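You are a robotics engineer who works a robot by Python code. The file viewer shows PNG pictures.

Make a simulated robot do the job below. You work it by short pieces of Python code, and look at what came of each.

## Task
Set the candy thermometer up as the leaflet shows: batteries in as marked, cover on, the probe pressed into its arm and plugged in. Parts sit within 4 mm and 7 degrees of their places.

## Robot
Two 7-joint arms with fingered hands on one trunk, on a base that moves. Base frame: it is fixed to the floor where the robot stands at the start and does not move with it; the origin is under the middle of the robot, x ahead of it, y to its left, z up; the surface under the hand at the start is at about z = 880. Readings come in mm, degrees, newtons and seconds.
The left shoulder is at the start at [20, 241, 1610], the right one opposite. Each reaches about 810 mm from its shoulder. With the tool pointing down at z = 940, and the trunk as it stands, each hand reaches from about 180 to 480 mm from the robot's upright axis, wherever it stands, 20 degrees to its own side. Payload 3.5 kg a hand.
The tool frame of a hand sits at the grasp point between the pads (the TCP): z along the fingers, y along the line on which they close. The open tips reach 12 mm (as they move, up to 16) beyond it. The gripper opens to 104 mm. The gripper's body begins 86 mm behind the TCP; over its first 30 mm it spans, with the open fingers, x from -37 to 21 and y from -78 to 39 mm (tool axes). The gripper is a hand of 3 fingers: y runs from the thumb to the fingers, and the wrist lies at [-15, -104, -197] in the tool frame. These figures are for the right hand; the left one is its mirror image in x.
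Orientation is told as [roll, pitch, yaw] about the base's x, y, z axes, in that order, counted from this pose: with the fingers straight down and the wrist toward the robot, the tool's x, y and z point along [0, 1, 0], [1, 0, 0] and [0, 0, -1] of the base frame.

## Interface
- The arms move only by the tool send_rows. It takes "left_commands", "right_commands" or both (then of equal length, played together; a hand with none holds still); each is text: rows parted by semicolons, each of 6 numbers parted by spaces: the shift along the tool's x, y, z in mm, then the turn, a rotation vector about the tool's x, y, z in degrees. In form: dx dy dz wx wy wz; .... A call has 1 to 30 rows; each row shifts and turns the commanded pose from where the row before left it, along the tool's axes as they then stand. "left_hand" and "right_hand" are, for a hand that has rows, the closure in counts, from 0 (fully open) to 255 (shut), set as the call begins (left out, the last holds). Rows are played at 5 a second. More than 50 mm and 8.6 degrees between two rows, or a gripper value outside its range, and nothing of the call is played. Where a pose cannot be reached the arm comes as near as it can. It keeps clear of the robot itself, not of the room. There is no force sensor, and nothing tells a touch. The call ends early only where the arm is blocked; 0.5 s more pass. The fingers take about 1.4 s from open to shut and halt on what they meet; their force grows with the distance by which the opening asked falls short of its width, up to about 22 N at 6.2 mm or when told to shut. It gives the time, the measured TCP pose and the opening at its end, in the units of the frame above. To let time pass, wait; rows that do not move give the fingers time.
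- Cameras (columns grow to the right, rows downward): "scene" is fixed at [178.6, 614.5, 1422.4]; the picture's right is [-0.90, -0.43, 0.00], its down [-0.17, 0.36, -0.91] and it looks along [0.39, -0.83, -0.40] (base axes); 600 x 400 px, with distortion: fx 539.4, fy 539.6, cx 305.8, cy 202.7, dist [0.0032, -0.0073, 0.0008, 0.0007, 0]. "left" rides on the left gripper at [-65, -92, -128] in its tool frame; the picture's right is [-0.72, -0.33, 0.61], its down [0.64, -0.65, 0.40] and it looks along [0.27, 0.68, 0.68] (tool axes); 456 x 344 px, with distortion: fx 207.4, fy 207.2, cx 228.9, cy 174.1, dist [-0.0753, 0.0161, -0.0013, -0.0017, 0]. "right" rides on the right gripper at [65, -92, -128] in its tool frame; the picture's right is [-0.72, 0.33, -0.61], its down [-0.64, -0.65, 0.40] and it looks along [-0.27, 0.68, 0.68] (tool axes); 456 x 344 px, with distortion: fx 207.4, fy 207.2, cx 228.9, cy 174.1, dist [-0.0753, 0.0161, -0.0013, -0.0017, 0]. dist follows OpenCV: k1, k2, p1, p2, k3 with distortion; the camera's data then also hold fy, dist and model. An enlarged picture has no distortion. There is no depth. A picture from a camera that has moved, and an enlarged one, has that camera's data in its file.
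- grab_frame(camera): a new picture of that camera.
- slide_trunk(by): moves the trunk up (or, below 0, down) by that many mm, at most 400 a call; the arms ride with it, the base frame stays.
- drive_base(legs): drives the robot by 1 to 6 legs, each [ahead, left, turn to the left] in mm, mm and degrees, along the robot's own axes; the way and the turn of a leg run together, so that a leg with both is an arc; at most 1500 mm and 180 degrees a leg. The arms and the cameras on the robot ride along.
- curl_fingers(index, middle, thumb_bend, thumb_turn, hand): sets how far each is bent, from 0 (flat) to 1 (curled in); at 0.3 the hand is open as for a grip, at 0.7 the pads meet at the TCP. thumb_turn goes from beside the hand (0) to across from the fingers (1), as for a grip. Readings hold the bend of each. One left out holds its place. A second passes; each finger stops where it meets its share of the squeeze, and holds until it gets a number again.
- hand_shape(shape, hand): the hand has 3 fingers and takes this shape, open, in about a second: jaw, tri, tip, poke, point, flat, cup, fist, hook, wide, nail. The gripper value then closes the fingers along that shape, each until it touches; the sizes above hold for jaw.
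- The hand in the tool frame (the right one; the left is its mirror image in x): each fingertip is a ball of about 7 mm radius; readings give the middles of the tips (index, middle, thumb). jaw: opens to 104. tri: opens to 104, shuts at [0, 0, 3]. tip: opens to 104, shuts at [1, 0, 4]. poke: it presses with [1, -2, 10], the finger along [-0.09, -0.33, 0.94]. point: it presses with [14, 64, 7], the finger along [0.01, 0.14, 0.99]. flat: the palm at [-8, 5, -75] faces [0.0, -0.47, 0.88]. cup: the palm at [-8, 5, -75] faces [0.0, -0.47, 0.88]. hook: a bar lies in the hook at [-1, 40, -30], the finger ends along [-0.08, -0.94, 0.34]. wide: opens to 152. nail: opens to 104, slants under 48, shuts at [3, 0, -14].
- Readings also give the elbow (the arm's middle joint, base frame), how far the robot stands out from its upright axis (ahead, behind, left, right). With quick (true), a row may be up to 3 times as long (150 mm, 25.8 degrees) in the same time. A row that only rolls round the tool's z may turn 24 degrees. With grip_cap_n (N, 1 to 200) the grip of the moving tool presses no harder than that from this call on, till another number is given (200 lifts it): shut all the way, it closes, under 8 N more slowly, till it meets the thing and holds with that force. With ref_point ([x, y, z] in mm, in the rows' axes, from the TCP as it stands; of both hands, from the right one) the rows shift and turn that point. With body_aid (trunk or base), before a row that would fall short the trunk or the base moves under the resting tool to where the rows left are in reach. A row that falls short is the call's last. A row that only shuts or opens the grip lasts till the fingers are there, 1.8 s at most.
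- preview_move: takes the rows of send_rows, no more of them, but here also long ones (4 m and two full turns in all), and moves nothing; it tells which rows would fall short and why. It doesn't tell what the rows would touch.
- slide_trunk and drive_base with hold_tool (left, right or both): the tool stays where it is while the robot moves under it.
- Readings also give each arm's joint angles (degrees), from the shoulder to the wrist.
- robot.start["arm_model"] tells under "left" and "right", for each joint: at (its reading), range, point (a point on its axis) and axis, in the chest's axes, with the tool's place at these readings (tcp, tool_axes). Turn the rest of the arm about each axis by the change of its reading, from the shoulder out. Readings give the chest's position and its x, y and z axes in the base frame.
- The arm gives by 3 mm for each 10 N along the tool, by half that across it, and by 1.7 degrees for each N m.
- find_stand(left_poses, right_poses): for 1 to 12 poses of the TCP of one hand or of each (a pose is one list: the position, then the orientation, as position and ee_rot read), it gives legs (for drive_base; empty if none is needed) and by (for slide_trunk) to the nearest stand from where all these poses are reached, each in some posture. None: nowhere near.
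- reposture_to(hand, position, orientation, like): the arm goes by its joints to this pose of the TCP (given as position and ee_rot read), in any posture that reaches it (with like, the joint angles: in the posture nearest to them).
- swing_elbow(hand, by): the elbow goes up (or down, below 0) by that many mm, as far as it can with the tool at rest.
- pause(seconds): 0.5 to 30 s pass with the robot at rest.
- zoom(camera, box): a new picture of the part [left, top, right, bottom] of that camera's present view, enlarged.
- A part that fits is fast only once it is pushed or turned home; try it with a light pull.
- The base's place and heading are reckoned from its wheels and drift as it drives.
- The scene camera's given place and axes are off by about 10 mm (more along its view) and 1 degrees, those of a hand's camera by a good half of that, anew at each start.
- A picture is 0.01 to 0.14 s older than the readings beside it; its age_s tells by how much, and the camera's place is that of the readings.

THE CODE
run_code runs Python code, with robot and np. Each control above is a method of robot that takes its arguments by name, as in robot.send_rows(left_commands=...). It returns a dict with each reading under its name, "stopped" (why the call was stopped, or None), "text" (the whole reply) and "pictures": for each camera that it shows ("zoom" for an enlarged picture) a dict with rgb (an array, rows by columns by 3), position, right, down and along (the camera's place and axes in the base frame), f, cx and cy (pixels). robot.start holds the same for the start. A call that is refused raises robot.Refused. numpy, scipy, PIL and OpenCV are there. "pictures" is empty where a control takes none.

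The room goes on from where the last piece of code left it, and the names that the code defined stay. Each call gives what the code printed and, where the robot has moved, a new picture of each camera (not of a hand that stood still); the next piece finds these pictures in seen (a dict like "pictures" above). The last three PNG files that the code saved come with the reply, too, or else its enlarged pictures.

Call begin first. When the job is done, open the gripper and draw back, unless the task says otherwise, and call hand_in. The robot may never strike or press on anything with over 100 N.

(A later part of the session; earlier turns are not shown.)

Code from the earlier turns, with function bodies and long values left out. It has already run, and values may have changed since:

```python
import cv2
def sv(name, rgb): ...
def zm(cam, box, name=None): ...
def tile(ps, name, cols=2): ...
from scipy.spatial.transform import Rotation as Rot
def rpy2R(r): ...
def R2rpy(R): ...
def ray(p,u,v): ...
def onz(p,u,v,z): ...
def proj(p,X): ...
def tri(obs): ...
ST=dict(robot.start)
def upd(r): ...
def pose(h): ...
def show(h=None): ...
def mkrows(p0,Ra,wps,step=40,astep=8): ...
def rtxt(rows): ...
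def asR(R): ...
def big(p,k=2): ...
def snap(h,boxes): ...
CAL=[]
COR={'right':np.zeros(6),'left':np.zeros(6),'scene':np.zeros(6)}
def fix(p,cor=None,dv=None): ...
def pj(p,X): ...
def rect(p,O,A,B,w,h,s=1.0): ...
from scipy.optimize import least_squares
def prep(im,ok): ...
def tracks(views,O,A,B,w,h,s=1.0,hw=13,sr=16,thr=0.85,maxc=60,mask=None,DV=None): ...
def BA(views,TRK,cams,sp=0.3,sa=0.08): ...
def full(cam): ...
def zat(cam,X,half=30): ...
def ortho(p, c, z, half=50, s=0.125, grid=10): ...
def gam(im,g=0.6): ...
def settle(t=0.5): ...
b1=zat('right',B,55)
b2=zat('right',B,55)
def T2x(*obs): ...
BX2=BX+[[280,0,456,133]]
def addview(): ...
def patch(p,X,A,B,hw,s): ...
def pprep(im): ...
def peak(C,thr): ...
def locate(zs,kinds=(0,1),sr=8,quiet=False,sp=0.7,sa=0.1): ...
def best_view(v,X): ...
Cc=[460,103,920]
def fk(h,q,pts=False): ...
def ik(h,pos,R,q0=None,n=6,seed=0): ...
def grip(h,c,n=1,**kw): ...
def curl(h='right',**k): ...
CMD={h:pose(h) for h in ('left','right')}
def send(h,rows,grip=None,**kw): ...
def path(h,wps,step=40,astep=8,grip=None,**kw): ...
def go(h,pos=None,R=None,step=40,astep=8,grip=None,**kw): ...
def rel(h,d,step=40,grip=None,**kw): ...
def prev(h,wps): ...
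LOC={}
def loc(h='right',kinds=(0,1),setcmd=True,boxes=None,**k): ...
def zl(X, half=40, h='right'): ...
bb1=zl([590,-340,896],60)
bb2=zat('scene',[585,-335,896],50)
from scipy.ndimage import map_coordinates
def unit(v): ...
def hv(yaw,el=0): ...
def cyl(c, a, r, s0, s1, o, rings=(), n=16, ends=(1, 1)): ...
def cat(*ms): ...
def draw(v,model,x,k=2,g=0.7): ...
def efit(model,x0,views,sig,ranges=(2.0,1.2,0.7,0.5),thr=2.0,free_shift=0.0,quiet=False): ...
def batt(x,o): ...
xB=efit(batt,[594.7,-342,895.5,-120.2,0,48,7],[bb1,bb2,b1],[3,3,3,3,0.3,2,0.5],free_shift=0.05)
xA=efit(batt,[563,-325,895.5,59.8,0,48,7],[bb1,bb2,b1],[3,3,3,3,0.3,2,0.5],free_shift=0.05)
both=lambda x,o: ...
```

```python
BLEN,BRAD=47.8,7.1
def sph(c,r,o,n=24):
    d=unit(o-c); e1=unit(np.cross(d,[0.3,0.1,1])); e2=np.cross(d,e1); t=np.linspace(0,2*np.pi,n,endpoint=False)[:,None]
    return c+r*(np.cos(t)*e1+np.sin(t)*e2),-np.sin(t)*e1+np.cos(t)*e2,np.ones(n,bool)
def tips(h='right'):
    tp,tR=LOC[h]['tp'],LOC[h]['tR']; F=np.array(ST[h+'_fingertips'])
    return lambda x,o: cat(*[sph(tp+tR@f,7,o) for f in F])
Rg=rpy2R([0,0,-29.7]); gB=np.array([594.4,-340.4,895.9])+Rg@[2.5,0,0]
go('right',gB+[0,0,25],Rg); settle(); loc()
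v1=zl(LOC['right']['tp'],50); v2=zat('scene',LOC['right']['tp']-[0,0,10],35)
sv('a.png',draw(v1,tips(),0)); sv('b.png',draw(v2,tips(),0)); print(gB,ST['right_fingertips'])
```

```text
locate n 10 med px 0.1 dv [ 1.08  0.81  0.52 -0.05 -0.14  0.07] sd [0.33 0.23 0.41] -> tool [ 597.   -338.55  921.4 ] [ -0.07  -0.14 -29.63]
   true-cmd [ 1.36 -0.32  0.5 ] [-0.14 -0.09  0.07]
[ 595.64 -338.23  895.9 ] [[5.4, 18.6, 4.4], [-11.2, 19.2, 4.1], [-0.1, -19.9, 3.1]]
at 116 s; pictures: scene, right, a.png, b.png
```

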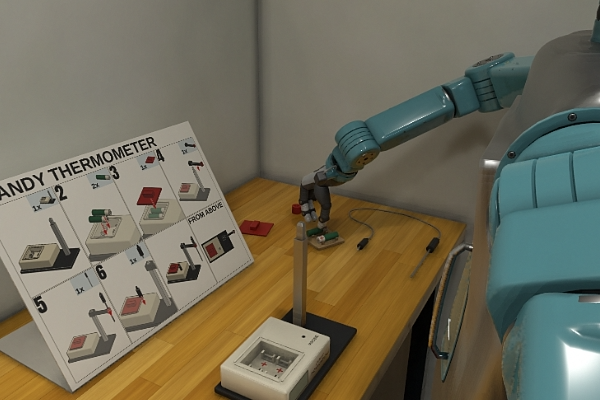

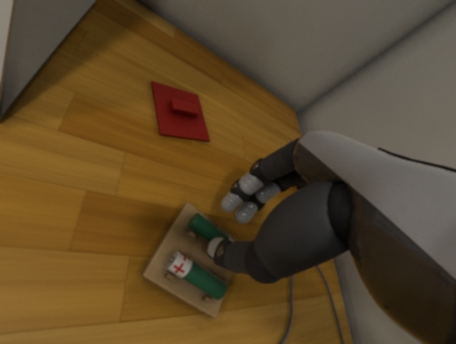

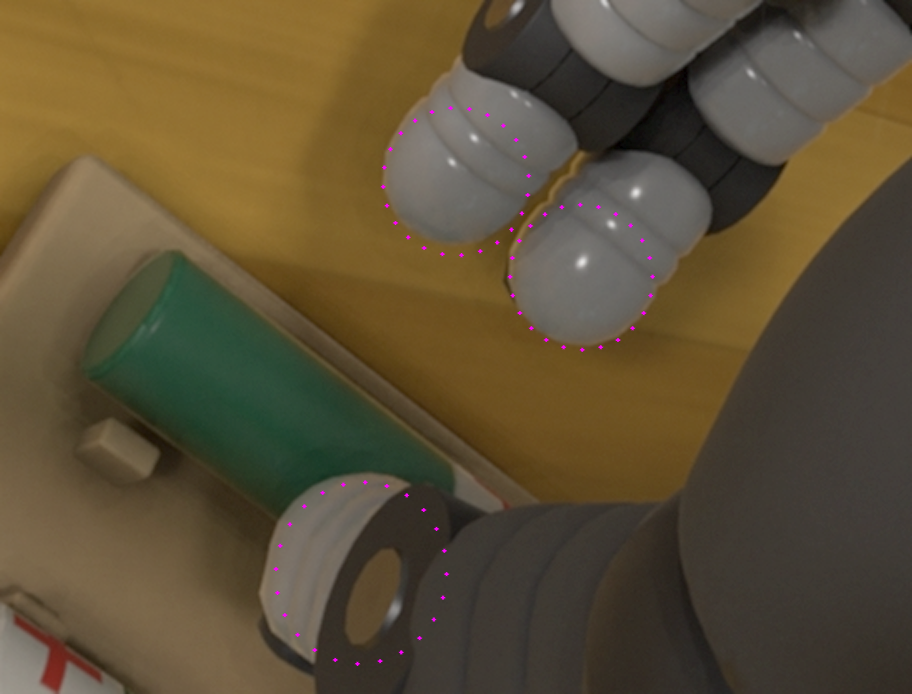

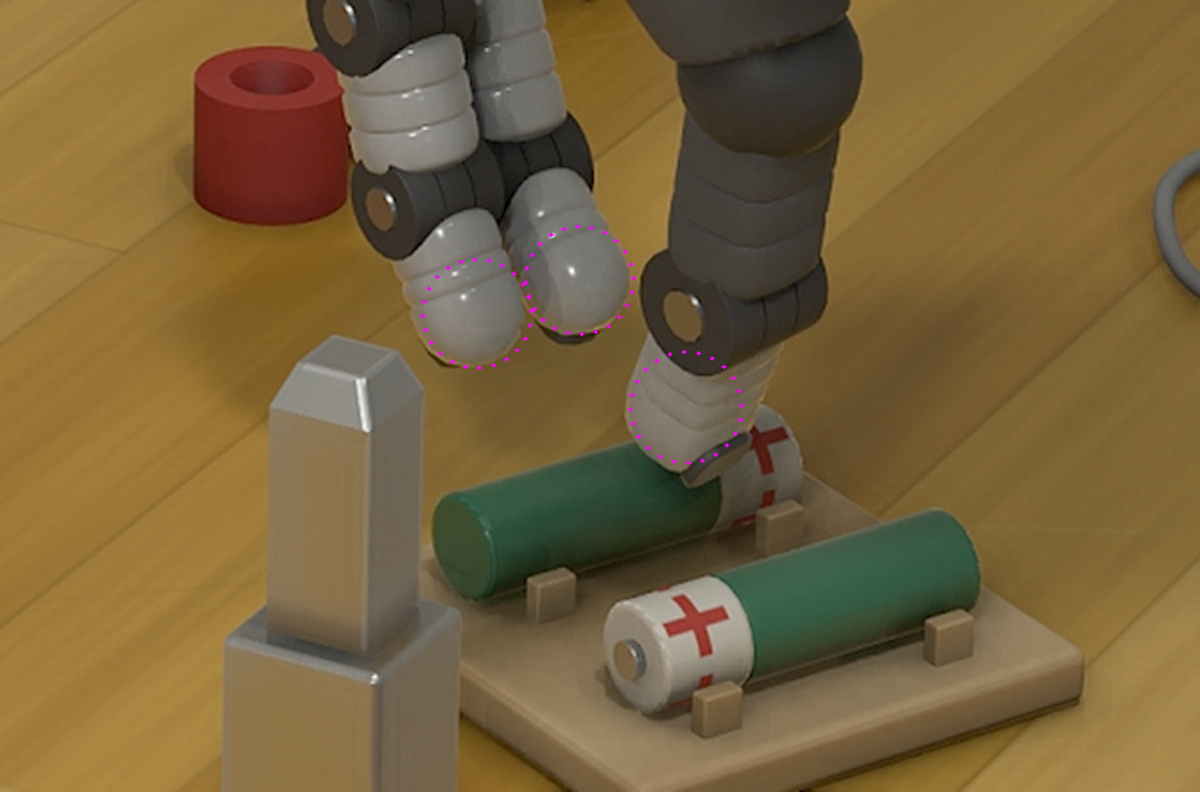

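```python
go('right',gB+[0,0,6.3],Rg,step=8); settle(); tp,tR=loc()
if np.linalg.norm(tp-(gB+[0,0,6.3]))>0.8:
    go('right',gB+[0,0,6.3],Rg,step=8); settle(); tp,tR=loc()
grip('right',255,grip_cap_n=6); settle(); print(ST['right_gripper_width'],ST['right_fingertips']); loc(setcmd=False)
v1=zl(LOC['right']['tp'],50); v2=zat('scene',LOC['right']['tp']-[0,0,0],35)
m=lambda x,o: cat(tips()(x,o),batt(xB,o))
sv('a.png',draw(v1,m,0)); sv('b.png',draw(v2,m,0))
```

```text
locate n 11 med px 0.15 dv [ 0.36  1.15 -0.5  -0.1  -0.03 -0.03] sd [0.19 0.22 0.27] -> tool [ 593.87 -336.81  900.1 ] [ -0.18  -0.08 -29.73]
   true-cmd [-1.77  1.42 -2.1 ] [-0.19  0.02 -0.03]
locate n 12 med px 0.13 dv [ 0.65 -1.36 -0.23 -0.13 -0.03  0.08] sd [0.19 0.24 0.27] -> tool [ 596.47 -341.8   904.53] [  0.1    0.21 -29.62]
   true-cmd [ 0.83 -3.57  2.33] [0.19 0.13 0.08]
255 5.5 [[6.5, 8.7, 4.8], [-11.0, 9.7, 4.3], [0.0, -14.7, 3.1]] [0.67, 0.68, 0.66, 1.0]
5.3 [[6.5, 8.7, 4.8], [-11.0, 9.7, 4.3], [0.0, -14.7, 3.1]]
locate n 11 med px 0.15 dv [-0.35 -0.74  1.35 -0.06 -0.02  0.06] sd [0.2  0.24 0.3 ] -> tool [ 595.21 -341.93  906.77] [  0.16   0.25 -29.64]
   true-cmd [-1.26 -0.13  2.24] [ 0.07  0.01 -0.02]
at 122 s; pictures: scene, right, a.png, b.png
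```

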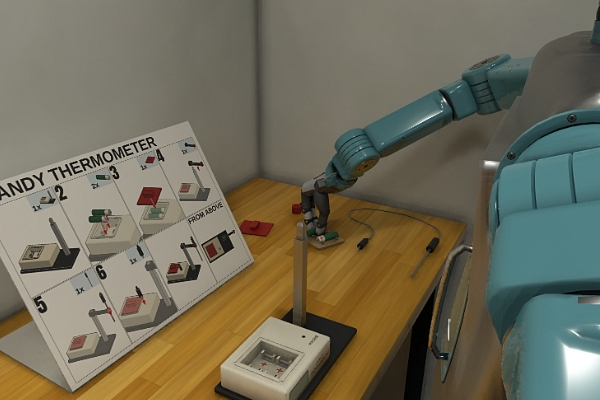

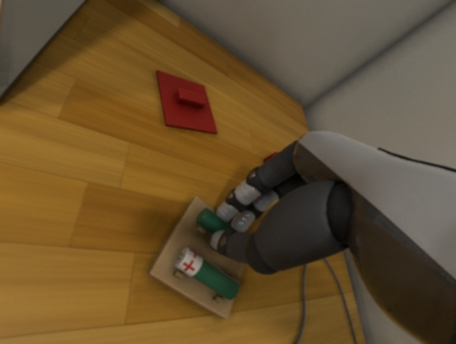

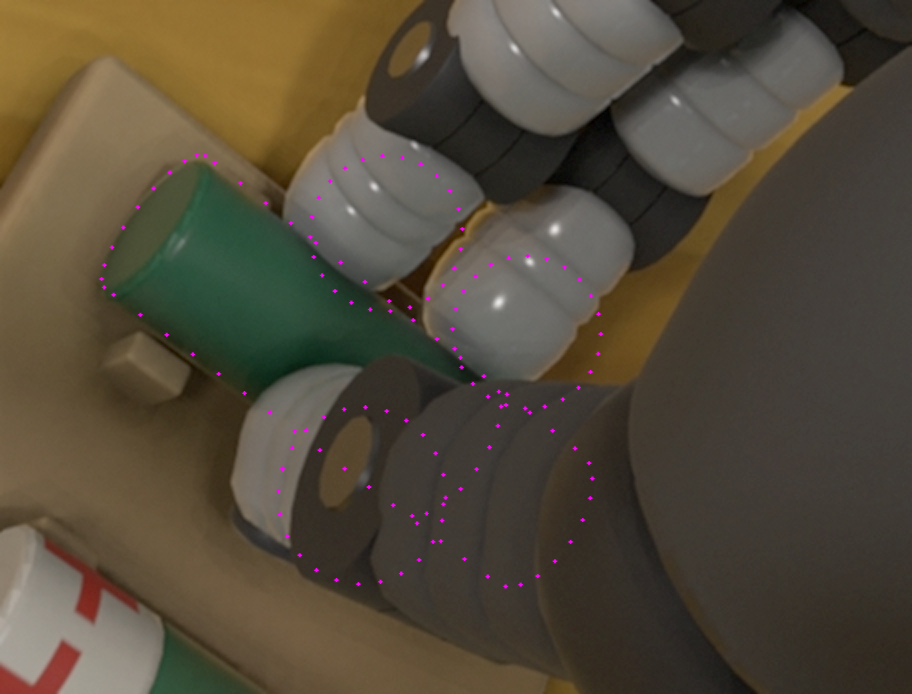

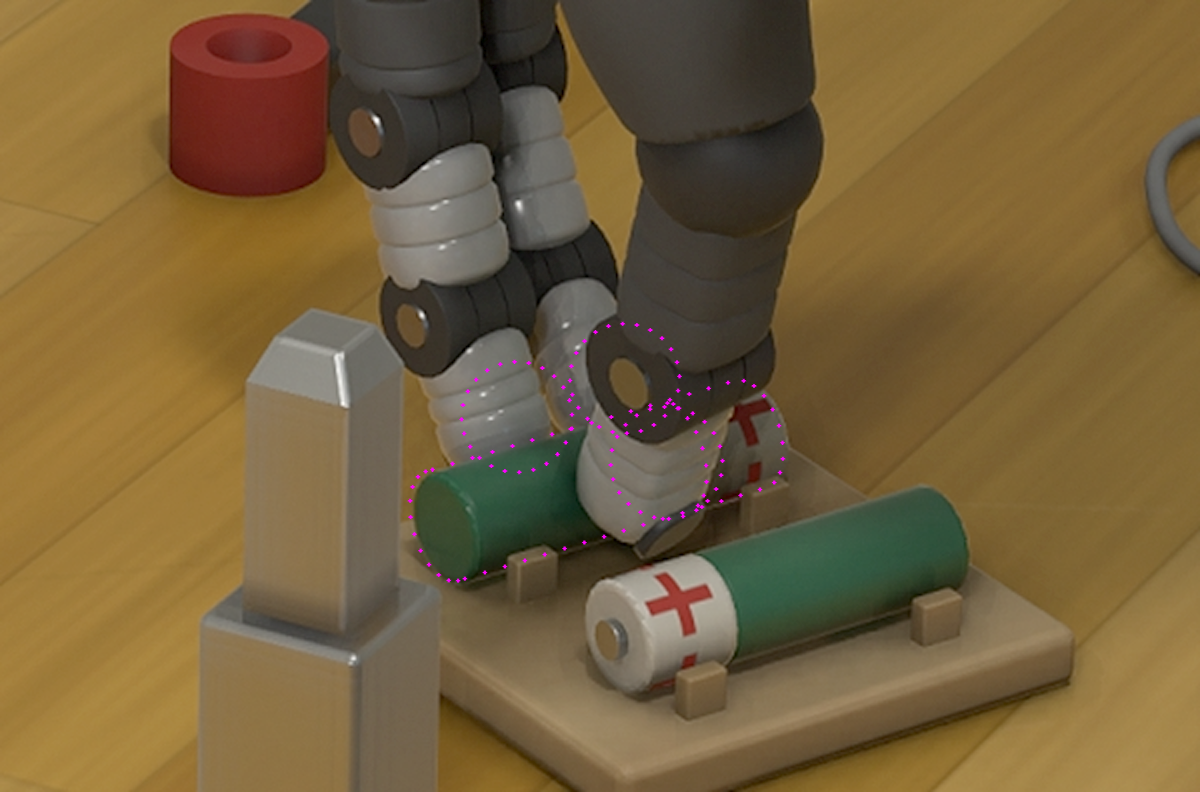

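```python
print(LOC['right']['zs'][0]['tp'],[z['position'] for z in LOC['right']['zs']],v1['tp'])
for i in range(8):
    r=settle(0.5); print(ST['t'],ST['right_position'],ST['right_ee_rot'],ST['chest position'],ST['right_joint angles'],ST['right_gripper_width'])
```

```text
[ 595.4 -341.1  905.3] [array([ 549.3, -236.2, 1031.9]), array([ 549.3, -236.2, 1031.9]), array([ 549.3, -236.2, 1031.9]), array([ 549.3, -236.2, 1031.9]), array([ 549.3, -236.2, 1031.9]), array([ 549.3, -236.2, 1031.9])] [ 595.4 -341.1  905.3]
122.7 [595.4, -341.1, 905.3] [0.2, 0.3, -29.7] [119.2, 49.4, 1286.0] [74.5, 63.0, -99.6, 100.0, 34.3, -58.9, 90.9] 5.3
123.2 [595.4, -341.1, 905.3] [0.2, 0.3, -29.7] [119.2, 49.4, 1286.0] [74.5, 63.0, -99.6, 100.0, 34.3, -58.9, 90.9] 5.3
123.7 [595.4, -341.1, 905.3] [0.2, 0.3, -29.7] [119.2, 49.4, 1286.0] [74.5, 63.0, -99.6, 100.0, 34.3, -58.9, 90.9] 5.3
124.2 [595.4, -341.1, 905.3] [0.2, 0.3, -29.7] [119.2, 49.4, 1286.0] [74.5, 63.0, -99.6, 100.0, 34.3, -58.9, 90.9] 5.3
124.7 [595.4, -341.1, 905.3] [0.2, 0.3, -29.7] [119.2, 49.4, 1286.0] [74.5, 63.0, -99.6, 100.0, 34.3, -58.9, 90.9] 5.3
125.2 [595.4, -341.1, 905.3] [0.2, 0.3, -29.7] [119.2, 49.4, 1286.0] [74.5, 63.0, -99.6, 100.0, 34.3, -58.9, 90.9] 5.3
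125.7 [595.4, -341.1, 905.3] [0.2, 0.3, -29.7] [119.2, 49.4, 1286.0] [74.5, 63.0, -99.6, 100.0, 34.3, -58.9, 90.9] 5.3
126.2 [595.4, -341.1, 905.3] [0.2, 0.3, -29.7] [119.2, 49.4, 1286.0] [74.5, 63.0, -99.6, 100.0, 34.3, -58.9, 90.9] 5.3
at 126 s; pictures: scene
```

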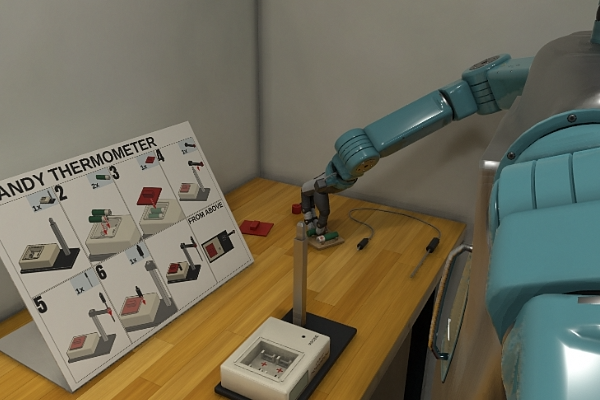

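```python
z1=zm('right',BX2[5]); z2=zm('right',[170,150,330,290])
tile([gam(CAL[6][5]['rgb']) if len(CAL[6])>5 else gam(CAL[15][5]['rgb']),gam(z1['rgb']),gam(CAL[6][1]['rgb']),gam(zm('right',BX2[1])['rgb'])],'a.png')
sv('b.png',gam(big(z2)))
v2=zat('scene',LOC['right']['tp']+[0,0,30],60); sv('c.png',draw(v2,m,0))
```

```text
at 126 s; pictures: a.png, b.png, c.png
```

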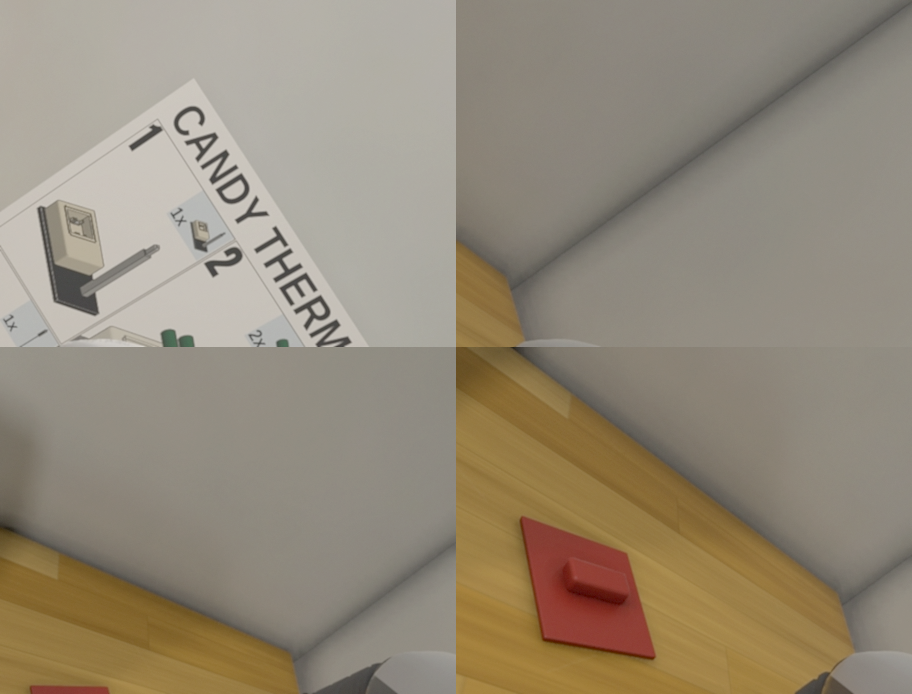

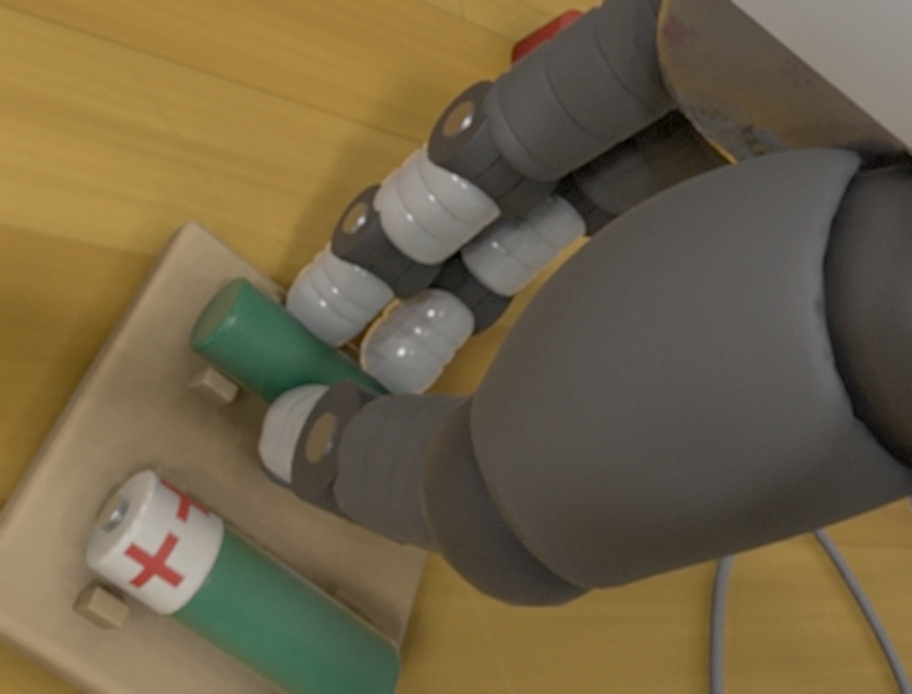

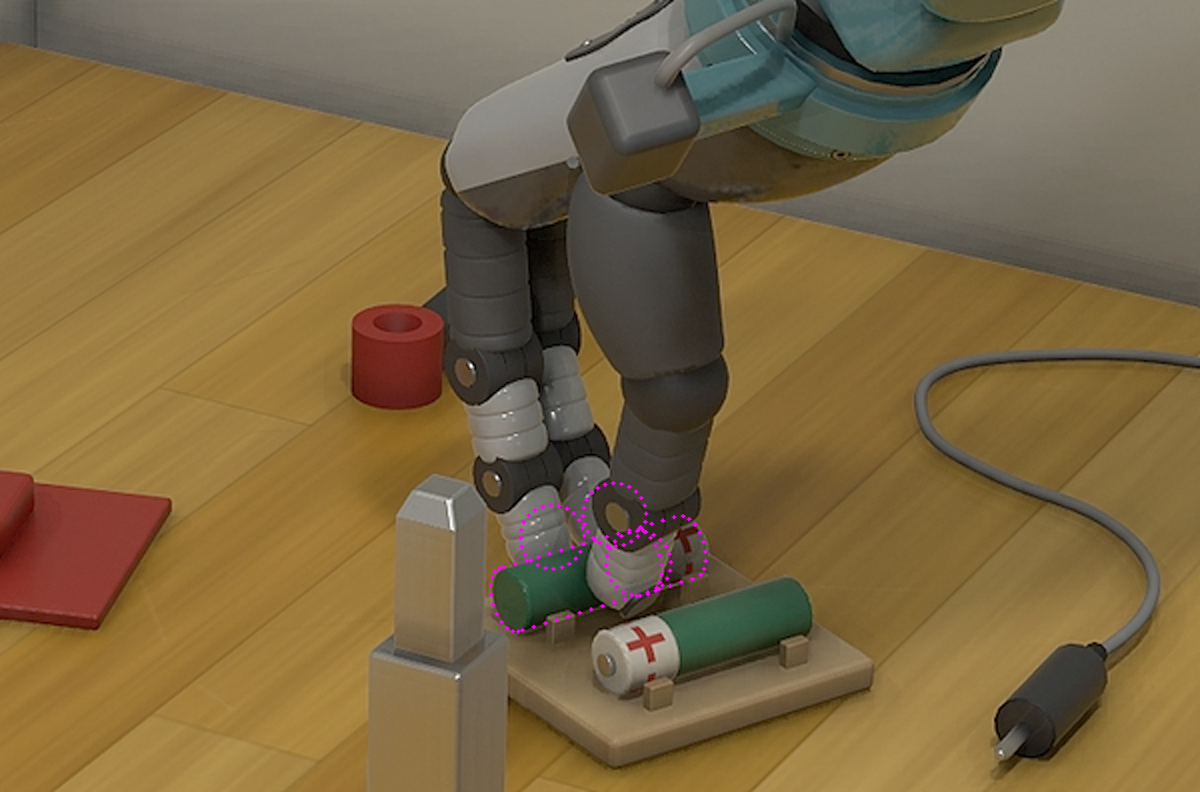

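```python
grip('right',195); settle(); loc(setcmd=False); print(ST['right_position'],CMD['right'][0])
v1=zl(LOC['right']['tp'],50); v2=zat('scene',LOC['right']['tp'],35)
sv('a.png',draw(v1,m,0)); sv('b.png',draw(v2,m,0))
```

```text
195 22.2 [[5.4, 18.9, 4.0], [-11.1, 18.5, 3.8], [-0.3, -19.5, 2.0]] [0.61, 0.61, 0.63, 1.0]
locate n 11 med px 0.13 dv [-0.49 -0.66  1.42 -0.06 -0.02  0.05] sd [0.2  0.23 0.29] -> tool [ 595.04 -341.95  906.43] [  0.16   0.26 -29.65]
   true-cmd [-1.42 -0.15  1.9 ] [ 0.08  0.01 -0.03]
[595.4, -341.2, 904.9] [ 596.47 -341.8   904.53]
at 129 s; pictures: scene, right, a.png, b.png
```

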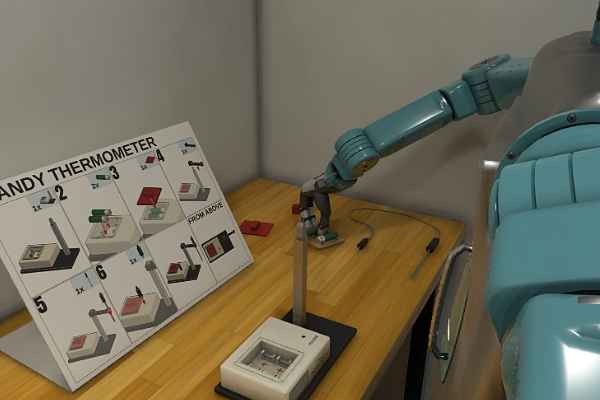

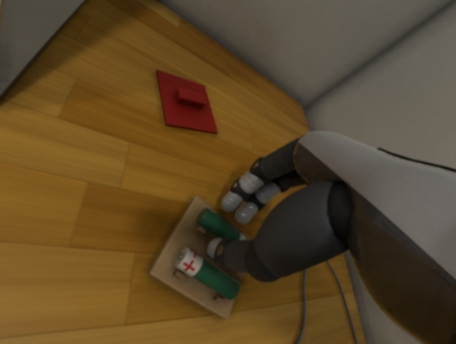

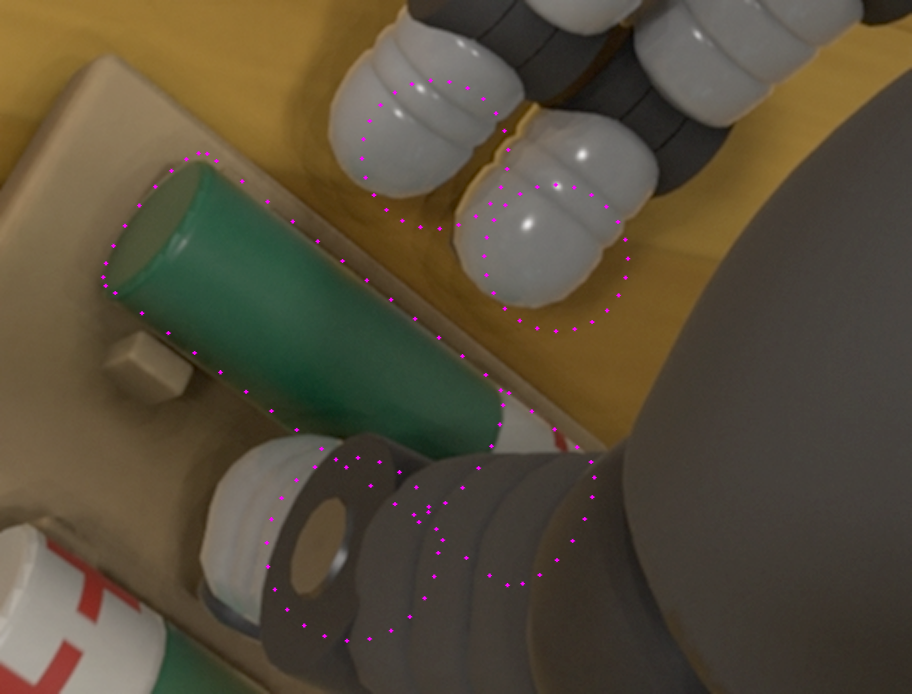

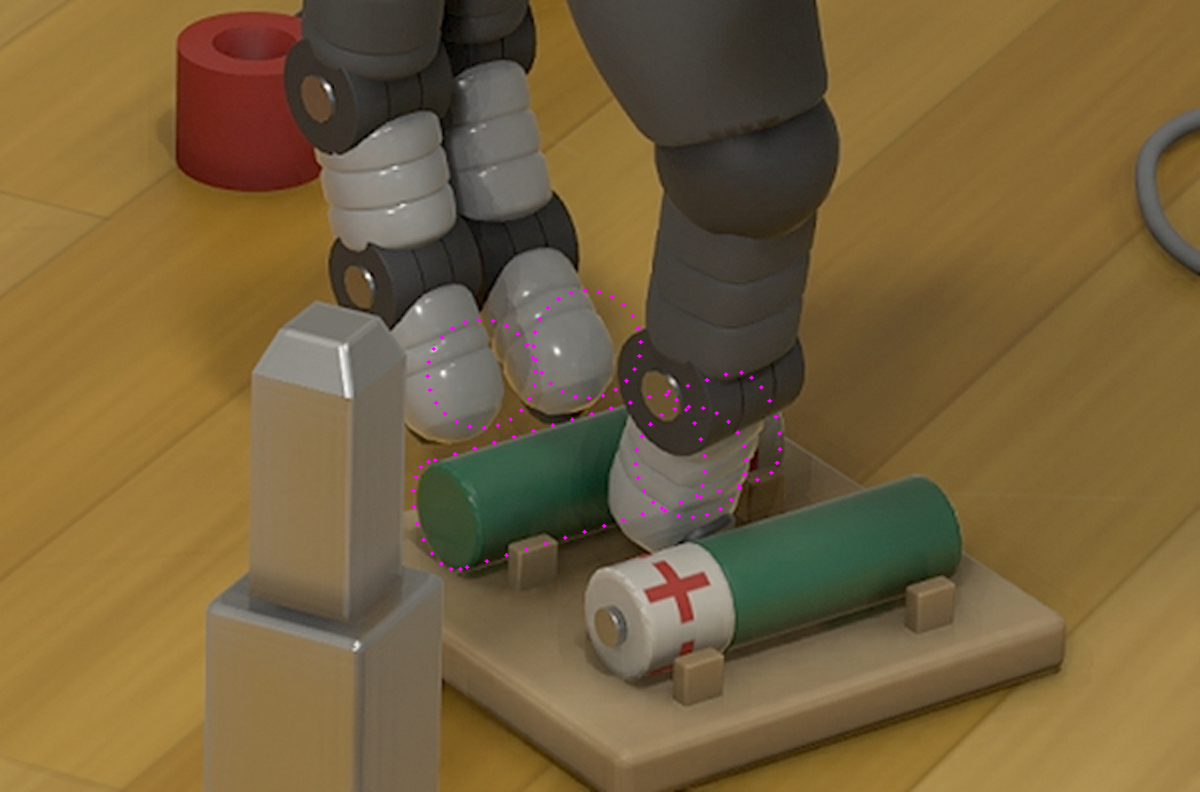

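```python
def camM(z):
    M=np.stack([z['right'],z['down'],z['along']],1).astype(float); U,_,Vt=np.linalg.svd(M); return U@Vt
Z=[c[0] for c in CAL]+[LOC['right']['zs'][0]]
D=np.array([z['tR'].T@(z['position']-z['tp']) for z in Z]); Rs=Rot.from_matrix([z['tR'].T@camM(z) for z in Z]); Rm=Rs.mean()
print(D, D.mean(0), D.std(0)); print(np.degrees((Rs*Rm.inv()).as_rotvec())); print(Rm.as_matrix().round(4).T.tolist())
```

```text
[[  66.84  -90.01 -129.62]
 [  65.76  -91.55 -127.18]
 [  65.32  -93.32 -129.78]
 [  65.47  -91.64 -129.72]
 [  66.99  -91.8  -126.65]
 [  66.78  -91.65 -128.65]
 [  67.5   -93.12 -128.64]
 [  63.05  -91.02 -128.59]
 [  63.42  -92.82 -128.27]
 [  65.41  -89.95 -127.91]
 [  68.33  -93.05 -126.56]
 [  65.83  -93.7  -127.75]
 [  65.82  -90.98 -128.81]
 [  65.37  -91.21 -129.26]
 [  66.43  -89.68 -129.  ]
 [  66.73  -91.8  -128.97]
 [  68.77  -92.59 -125.88]] [  66.11  -91.76 -128.31] [1.44 1.18 1.13]
[[-0.   -0.07  0.  ]
 [ 0.03 -0.1   0.02]
 [-0.17 -0.11  0.11]
 [ 0.09 -0.08 -0.12]
 [-0.1  -0.04 -0.19]
 [ 0.17  0.09 -0.16]
 [ 0.06  0.04 -0.06]
 [-0.02  0.05 -0.05]
 [-0.06 -0.01  0.16]
 [ 0.08  0.01  0.09]
 [ 0.06  0.05 -0.06]
 [ 0.    0.04 -0.07]
 [-0.06  0.15  0.13]
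 [-0.02 -0.    0.11]
 [-0.06  0.07  0.03]
 [ 0.   -0.07  0.04]
 [ 0.01 -0.01  0.  ]]
[[-0.7191, 0.3262, -0.6136], [-0.6408, -0.653, 0.4037], [-0.269, 0.6835, 0.6786]]
at 129 s; pictures: none, as the robot has not moved
```

```python
MOUNT={'right':(np.array([65.5,-91.8,-128.2]),Rm.as_matrix())}
def toolof(f,h='right'):
    t,M=MOUNT[h]; c=COR[h]; Mt=Rot.from_rotvec(np.radians(c[3:])).as_matrix()@M
    R=camM(f)@Mt.T; return f['position']-R@(t+c[:3]),R
def loc(h='right',kinds=(0,1),setcmd=False,boxes=None,**k):
    zs=snap(h,boxes or BX2); dv,_,_=locate(zs,kinds,quiet=True,**k); tp,tR=toolof(fix(zs[0],dv=dv),h); LOC[h]=dict(dv=dv,tp=tp,tR=tR,zs=zs)
    print('loc',tp,R2rpy(tR),'dv',dv[:3],'true-cmd',tp-CMD[h][0],np.degrees(Rot.from_matrix(tR@CMD[h][1].T).as_rotvec()))
    if setcmd: CMD[h]=(tp,tR)
    return tp,tR
loc(setcmd=True)
v1=zl(LOC['right']['tp'],50); v2=zat('scene',LOC['right']['tp'],35)
sv('a.png',draw(v1,m,0)); sv('b.png',draw(v2,m,0)); print(gB+[0,0,6.3])
```

```text
loc [ 595.92 -338.75  904.05] [  0.15   0.26 -29.66] dv [-0.5  -0.68  1.34] true-cmd [-0.54  3.05 -0.48] [ 0.07  0.02 -0.04]
[ 595.64 -338.23  902.2 ]
at 129 s; pictures: scene, a.png, b.png
```

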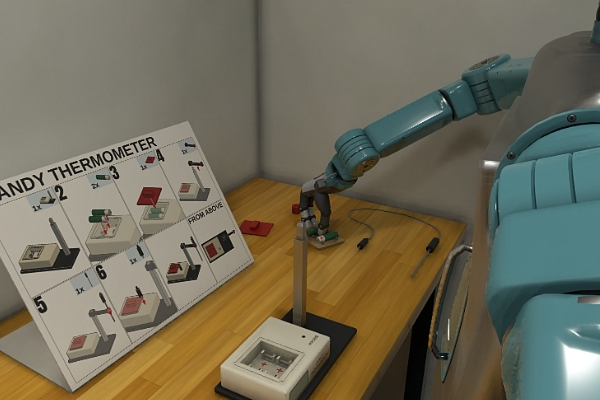

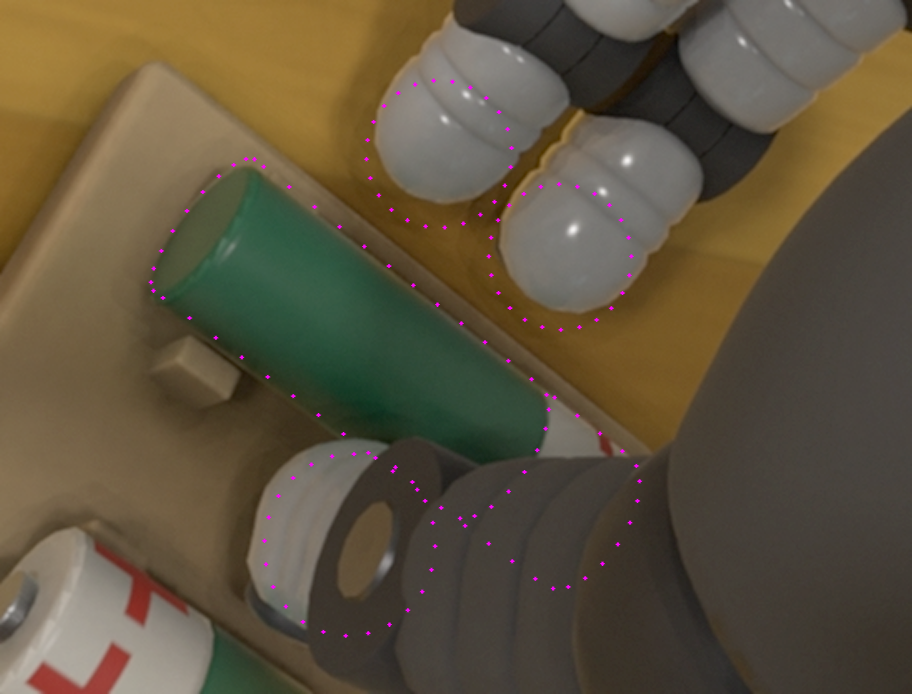

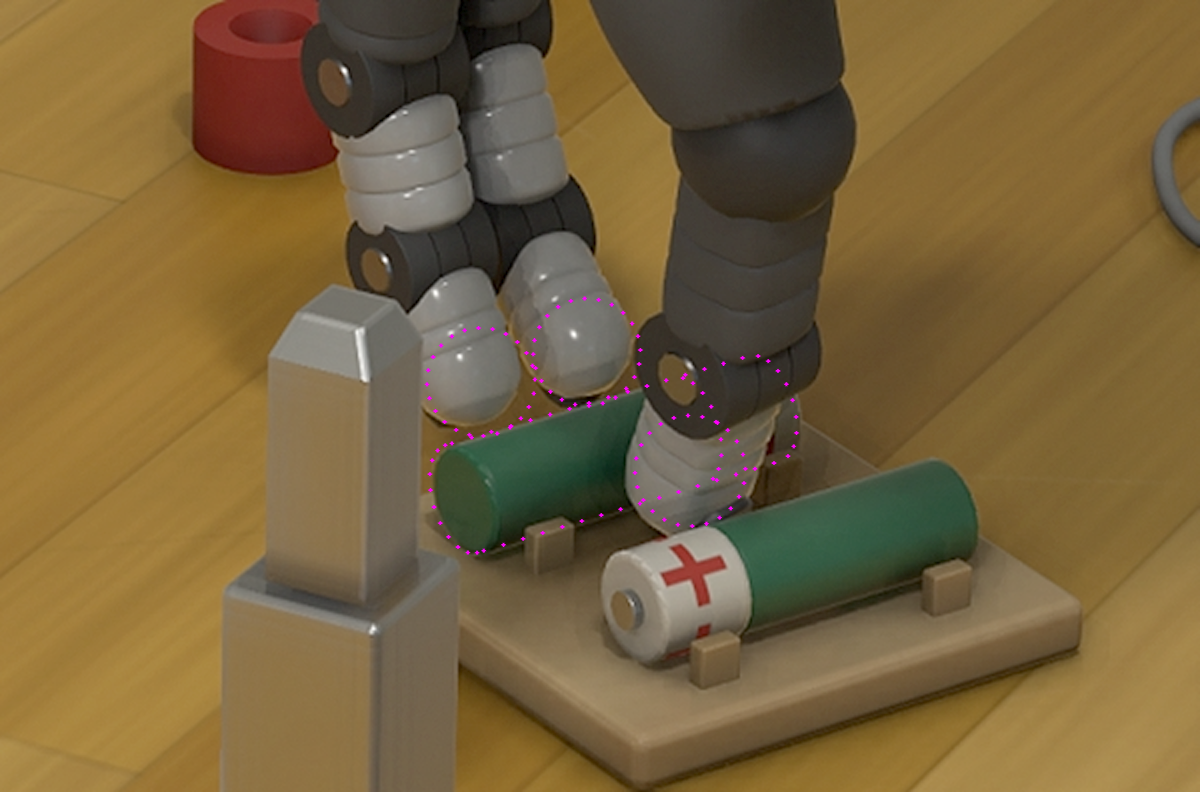

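```python
go('right',gB+[-0.5,0.3,5.8],Rg,step=8); settle(); loc()
grip('right',255,grip_cap_n=8); settle(); print(ST['right_gripper_width'],ST['right_fingertips'])
rel('right',[0,0,16],step=6); rel('right',[0,0,40],step=15); settle(); loc(); print(ST['right_gripper_width'],ST['right_fingertips'])
v1=zl(LOC['right']['tp'],50); v2=zat('scene',LOC['right']['tp'],35)
x0=np.r_[LOC['right']['tp']+LOC['right']['tR']@[-2.5,0,6],-119.7,0]
x=efit(batt,x0,[v1,v2],[3,3,3,5,5],ranges=(3,2,1.2,0.7,0.5),free_shift=0.05)
sv('a.png',draw(v1,batt,x)); sv('b.png',draw(v2,batt,x))
print(LOC['right']['tR'].T@(x[:3]-LOC['right']['tp']),LOC['right']['tR'].T@hv(x[3],x[4]))
```

```text
loc [ 594.19 -337.54  902.23] [ -0.15  -0.12 -29.69] dv [-0.08  0.24 -0.42] true-cmd [-0.95  0.39  0.53] [-0.18 -0.03  0.01]
255 8.1 [[5.8, 12.4, 3.9], [-11.0, 12.9, 4.3], [0.5, -11.1, 2.7]] [0.66, 0.65, 0.68, 1.0]
8.0 [[5.9, 11.9, 4.5], [-11.0, 12.9, 4.3], [0.5, -11.1, 2.7]]
loc [ 595.19 -338.27  958.1 ] [ -0.16  -0.15 -29.63] dv [-0.13 -0.76 -0.01] true-cmd [ 0.05 -0.34  0.4 ] [-0.22 -0.05  0.07]
8.0 [[5.9, 11.9, 4.5], [-11.0, 12.9, 4.3], [0.5, -11.1, 2.7]]
fit [ 595.68 -341.69  951.05 -120.73   -0.16] n [36, 51] med mm 0.07 ('shift', array([ 0.01, -0.23,  0.02,  0.02]))
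[-2.71  2.1   7.07] [-1.   -0.02  0.01]
at 136 s; pictures: scene, right, a.png, b.png
```

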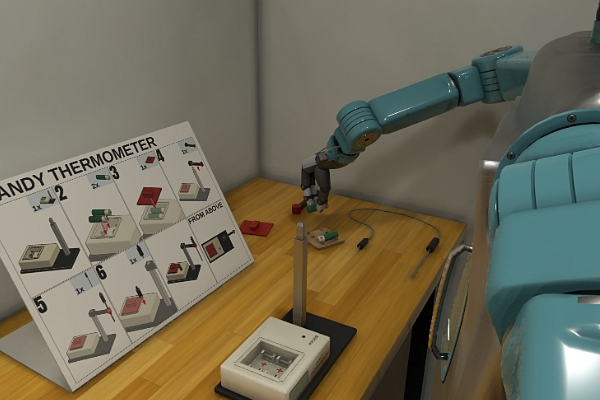

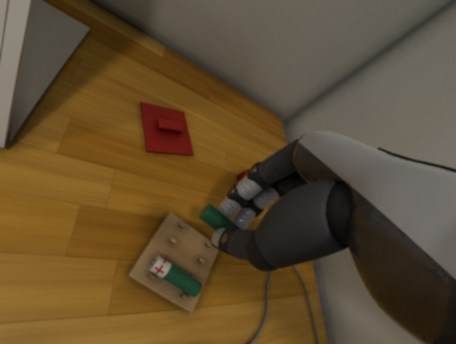

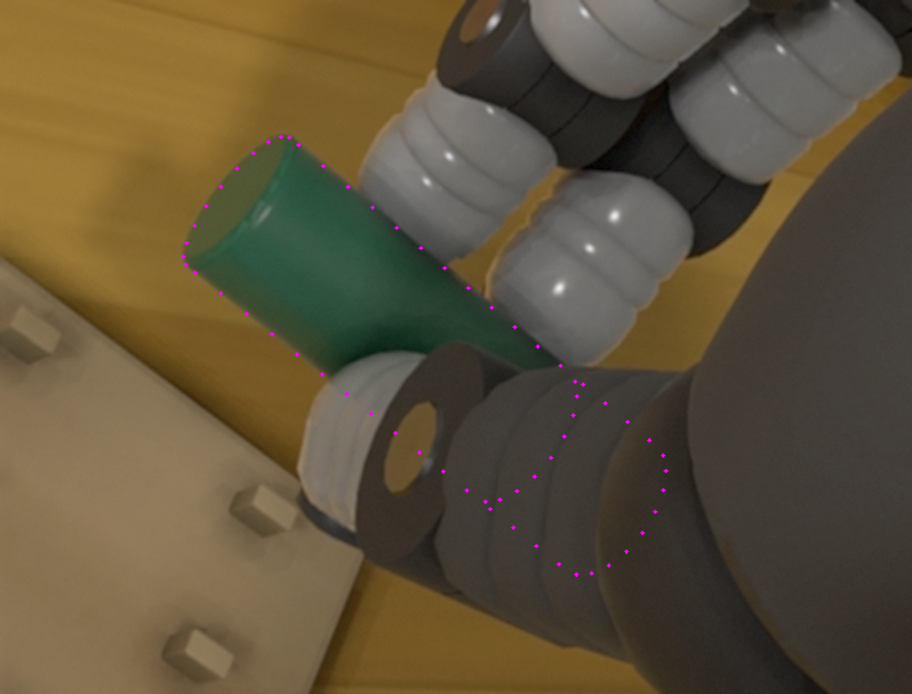

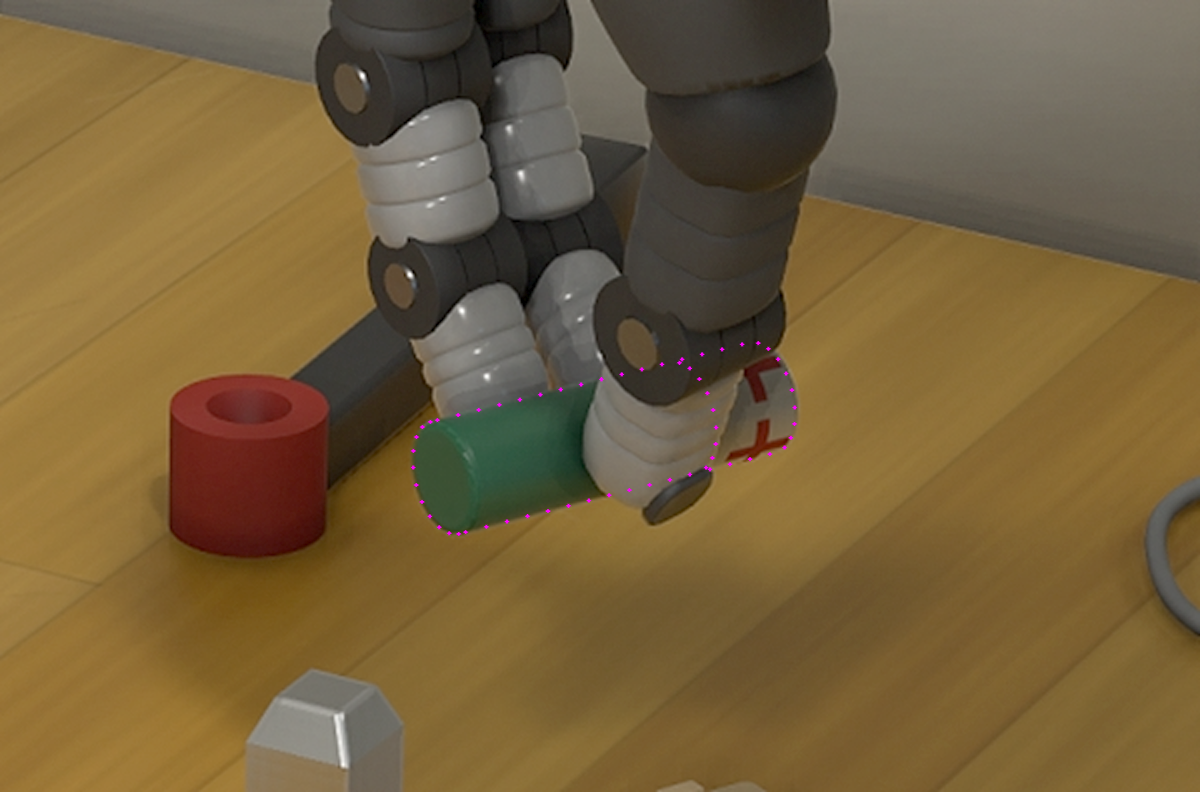

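```python
YB=-2.1; Rb=rpy2R([0,0,YB]); ex=hv(YB); ey=hv(YB+90); CC=np.array([459.7,103.2,0])
slotF=CC+12.75*ex+0.4*ey; slotN=CC-12.75*ex+0.4*ey
inh=np.array([-2.7,2.1,7.1])
Rp=rpy2R([0,0,YB+1.0])
wp=[([540,-230,1080],[0,0,-10]),([520,-130,1135],[0,0,0]),([500,80,1135],[0,0,0]),(slotF+[0,0,1050]-Rp@inh,Rp),(slotF+[0,0,970]-Rp@inh,Rp)]
if prev('right',wp):
    path('right',wp,step=25,astep=5); settle(); loc(kinds=(0,1,2)); show('right')
    def meas_batt(yaw=YB-90):
        global v1,v2
        tp,tR=LOC['right']['tp'],LOC['right']['tR']
        v1=zl(tp+[0,0,-15],60); v2=zat('scene',tp+[0,0,-20],50)
        x=efit(batt,np.r_[tp+tR@inh,yaw,0],[v1,v2],[3,3,3,5,5],ranges=(3,2,1.2,0.7,0.5),free_shift=0.05)
        print('in hand',tR.T@(x[:3]-tp),tR.T@hv(x[3],x[4])); return x
    def seg(a,b,n=12):
        a=np.array(a,float);b=np.array(b,float); t=np.linspace(0.06,0.94,n)[:,None]; return a+(b-a)*t,np.tile(unit(b-a),(n,1)),np.ones(n,bool)
    def rectm(c,yaw,a,b,n=12):
        u,v=hv(yaw)*a/2,hv(yaw+90)*b/2; c=np.array(c,float); K=[c+u+v,c+u-v,c-u-v,c-u+v]
        return cat(*[seg(K[i],K[(i+1)%4],n) for i in range(4)])
    opening=lambda: rectm(CC+[0,0,933],YB,61,53)
    x=meas_batt(); m=lambda _,o: cat(batt(x,o),opening())
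    sv('a.png',draw(v1,m,0)); sv('b.png',draw(v2,m,0)); print(slotF)
```

```text
13 every row is in reach
loc [471.37 106.7  977.88] [ 0.1   0.07 -1.24] dv [-0.14  0.76  0.21] true-cmd [0.96 0.83 0.78] [ 0.1   0.07 -0.14]
right [471.1, 106.2, 977.0] [0.1, 0.1, -1.3] w 8.0 q [86.7, 1.7, -105.4, 110.3, 43.5, -93.4, 115.0] el [434.5, -172.4, 1241.1]
fit [473.26 104.45 971.37 -93.26   0.38] n [34, 45] med mm 0.09 ('shift', array([-0.  , -0.02,  0.28,  0.  ]))
in hand [-2.22  1.94  6.51] [-1.   -0.04 -0.01]
[472.46 103.13   0.  ]
at 143 s; pictures: scene, right, a.png, b.png
```

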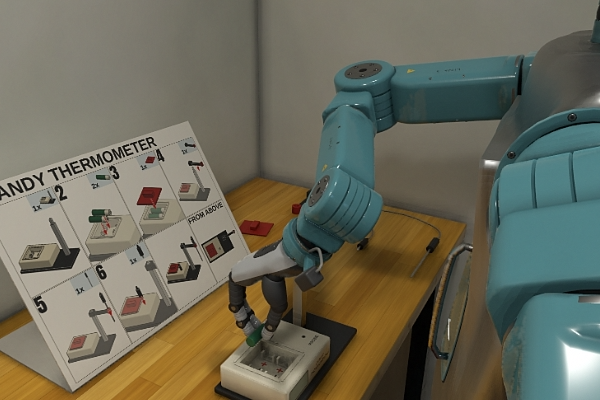

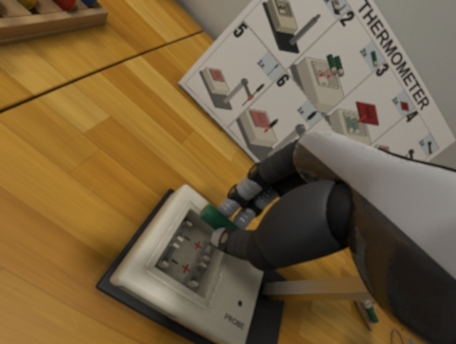

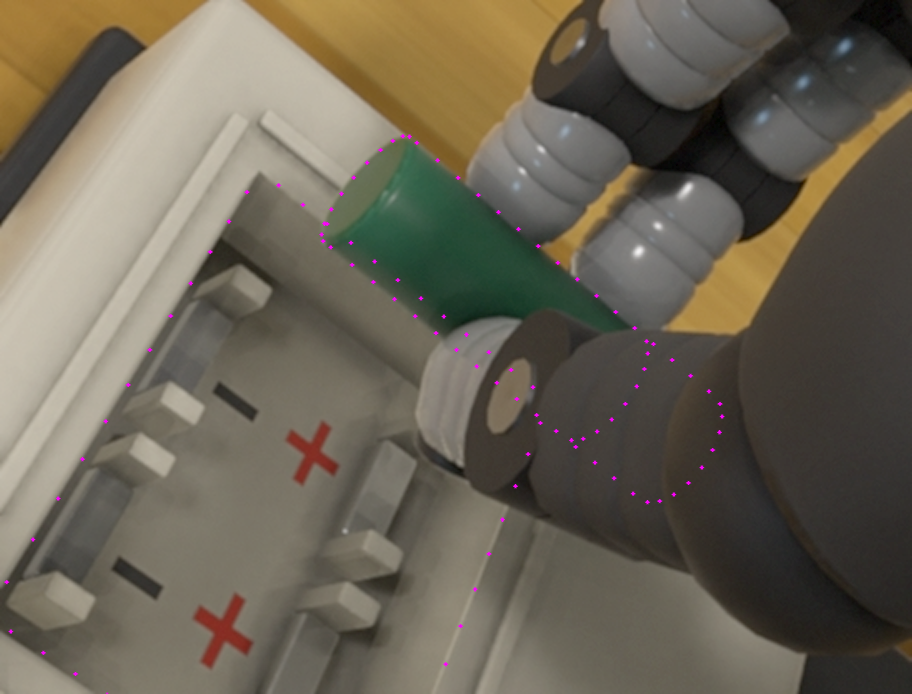

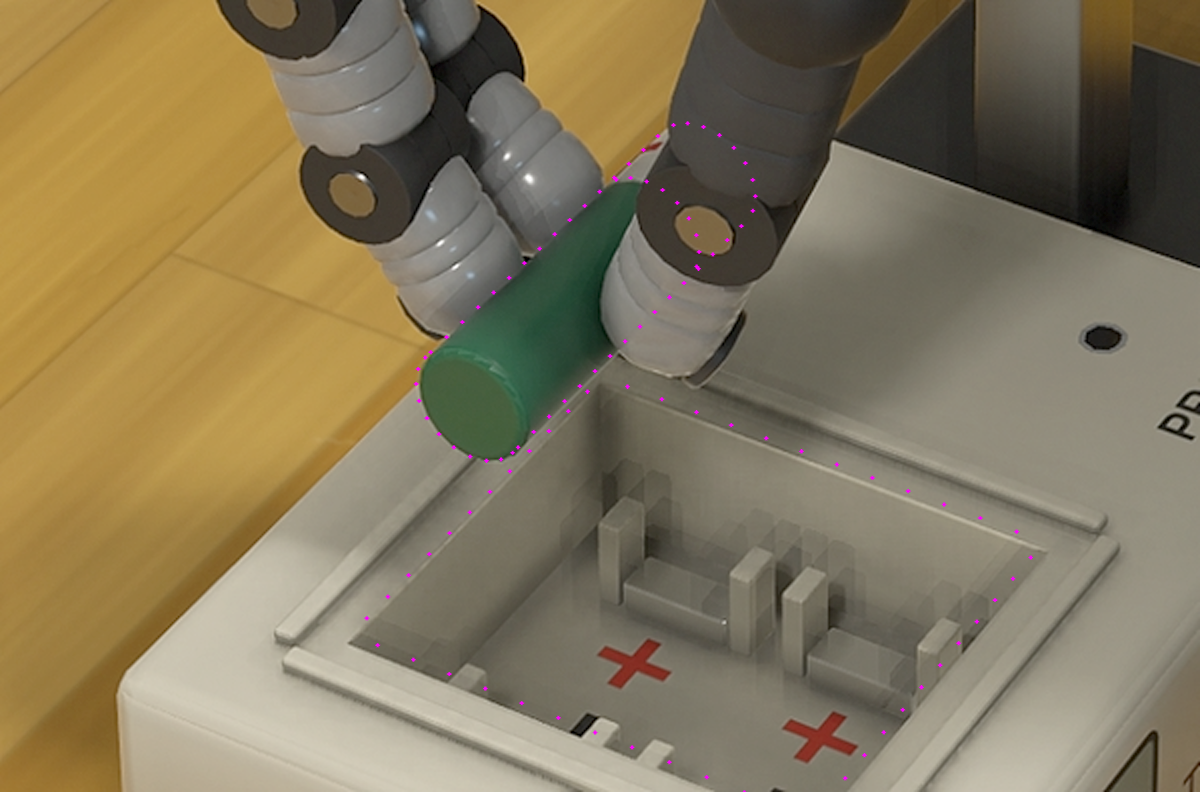

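```python
om=lambda x,o: rectm(x[:3],x[3],x[4],x[5],20)
vs=[v1,v2]+[best_view(v,Cc) for v in (10,11,12,13,14,15)]
xo=efit(om,[459.7,103.2,933,-2.1,61,53],vs,[2,2,2,2,2,2],ranges=(1.2,0.8,0.5),thr=1.0,free_shift=0.1)
sv('a.png',draw(v2,om,xo))
```

```text
fit [460.09 102.55 930.73  -2.15  61.87  53.55] n [54, 74, 51, 39, 56, 74, 80, 53] med mm 0.07 ('shift', array([ 0.15, -0.05,  0.25, -0.19, -0.11, -0.03,  0.01, -0.02, -0.1 ,
        0.02,  0.07, -0.16,  0.02,  0.02, -0.09, -0.03]))
at 143 s; pictures: a.png
```

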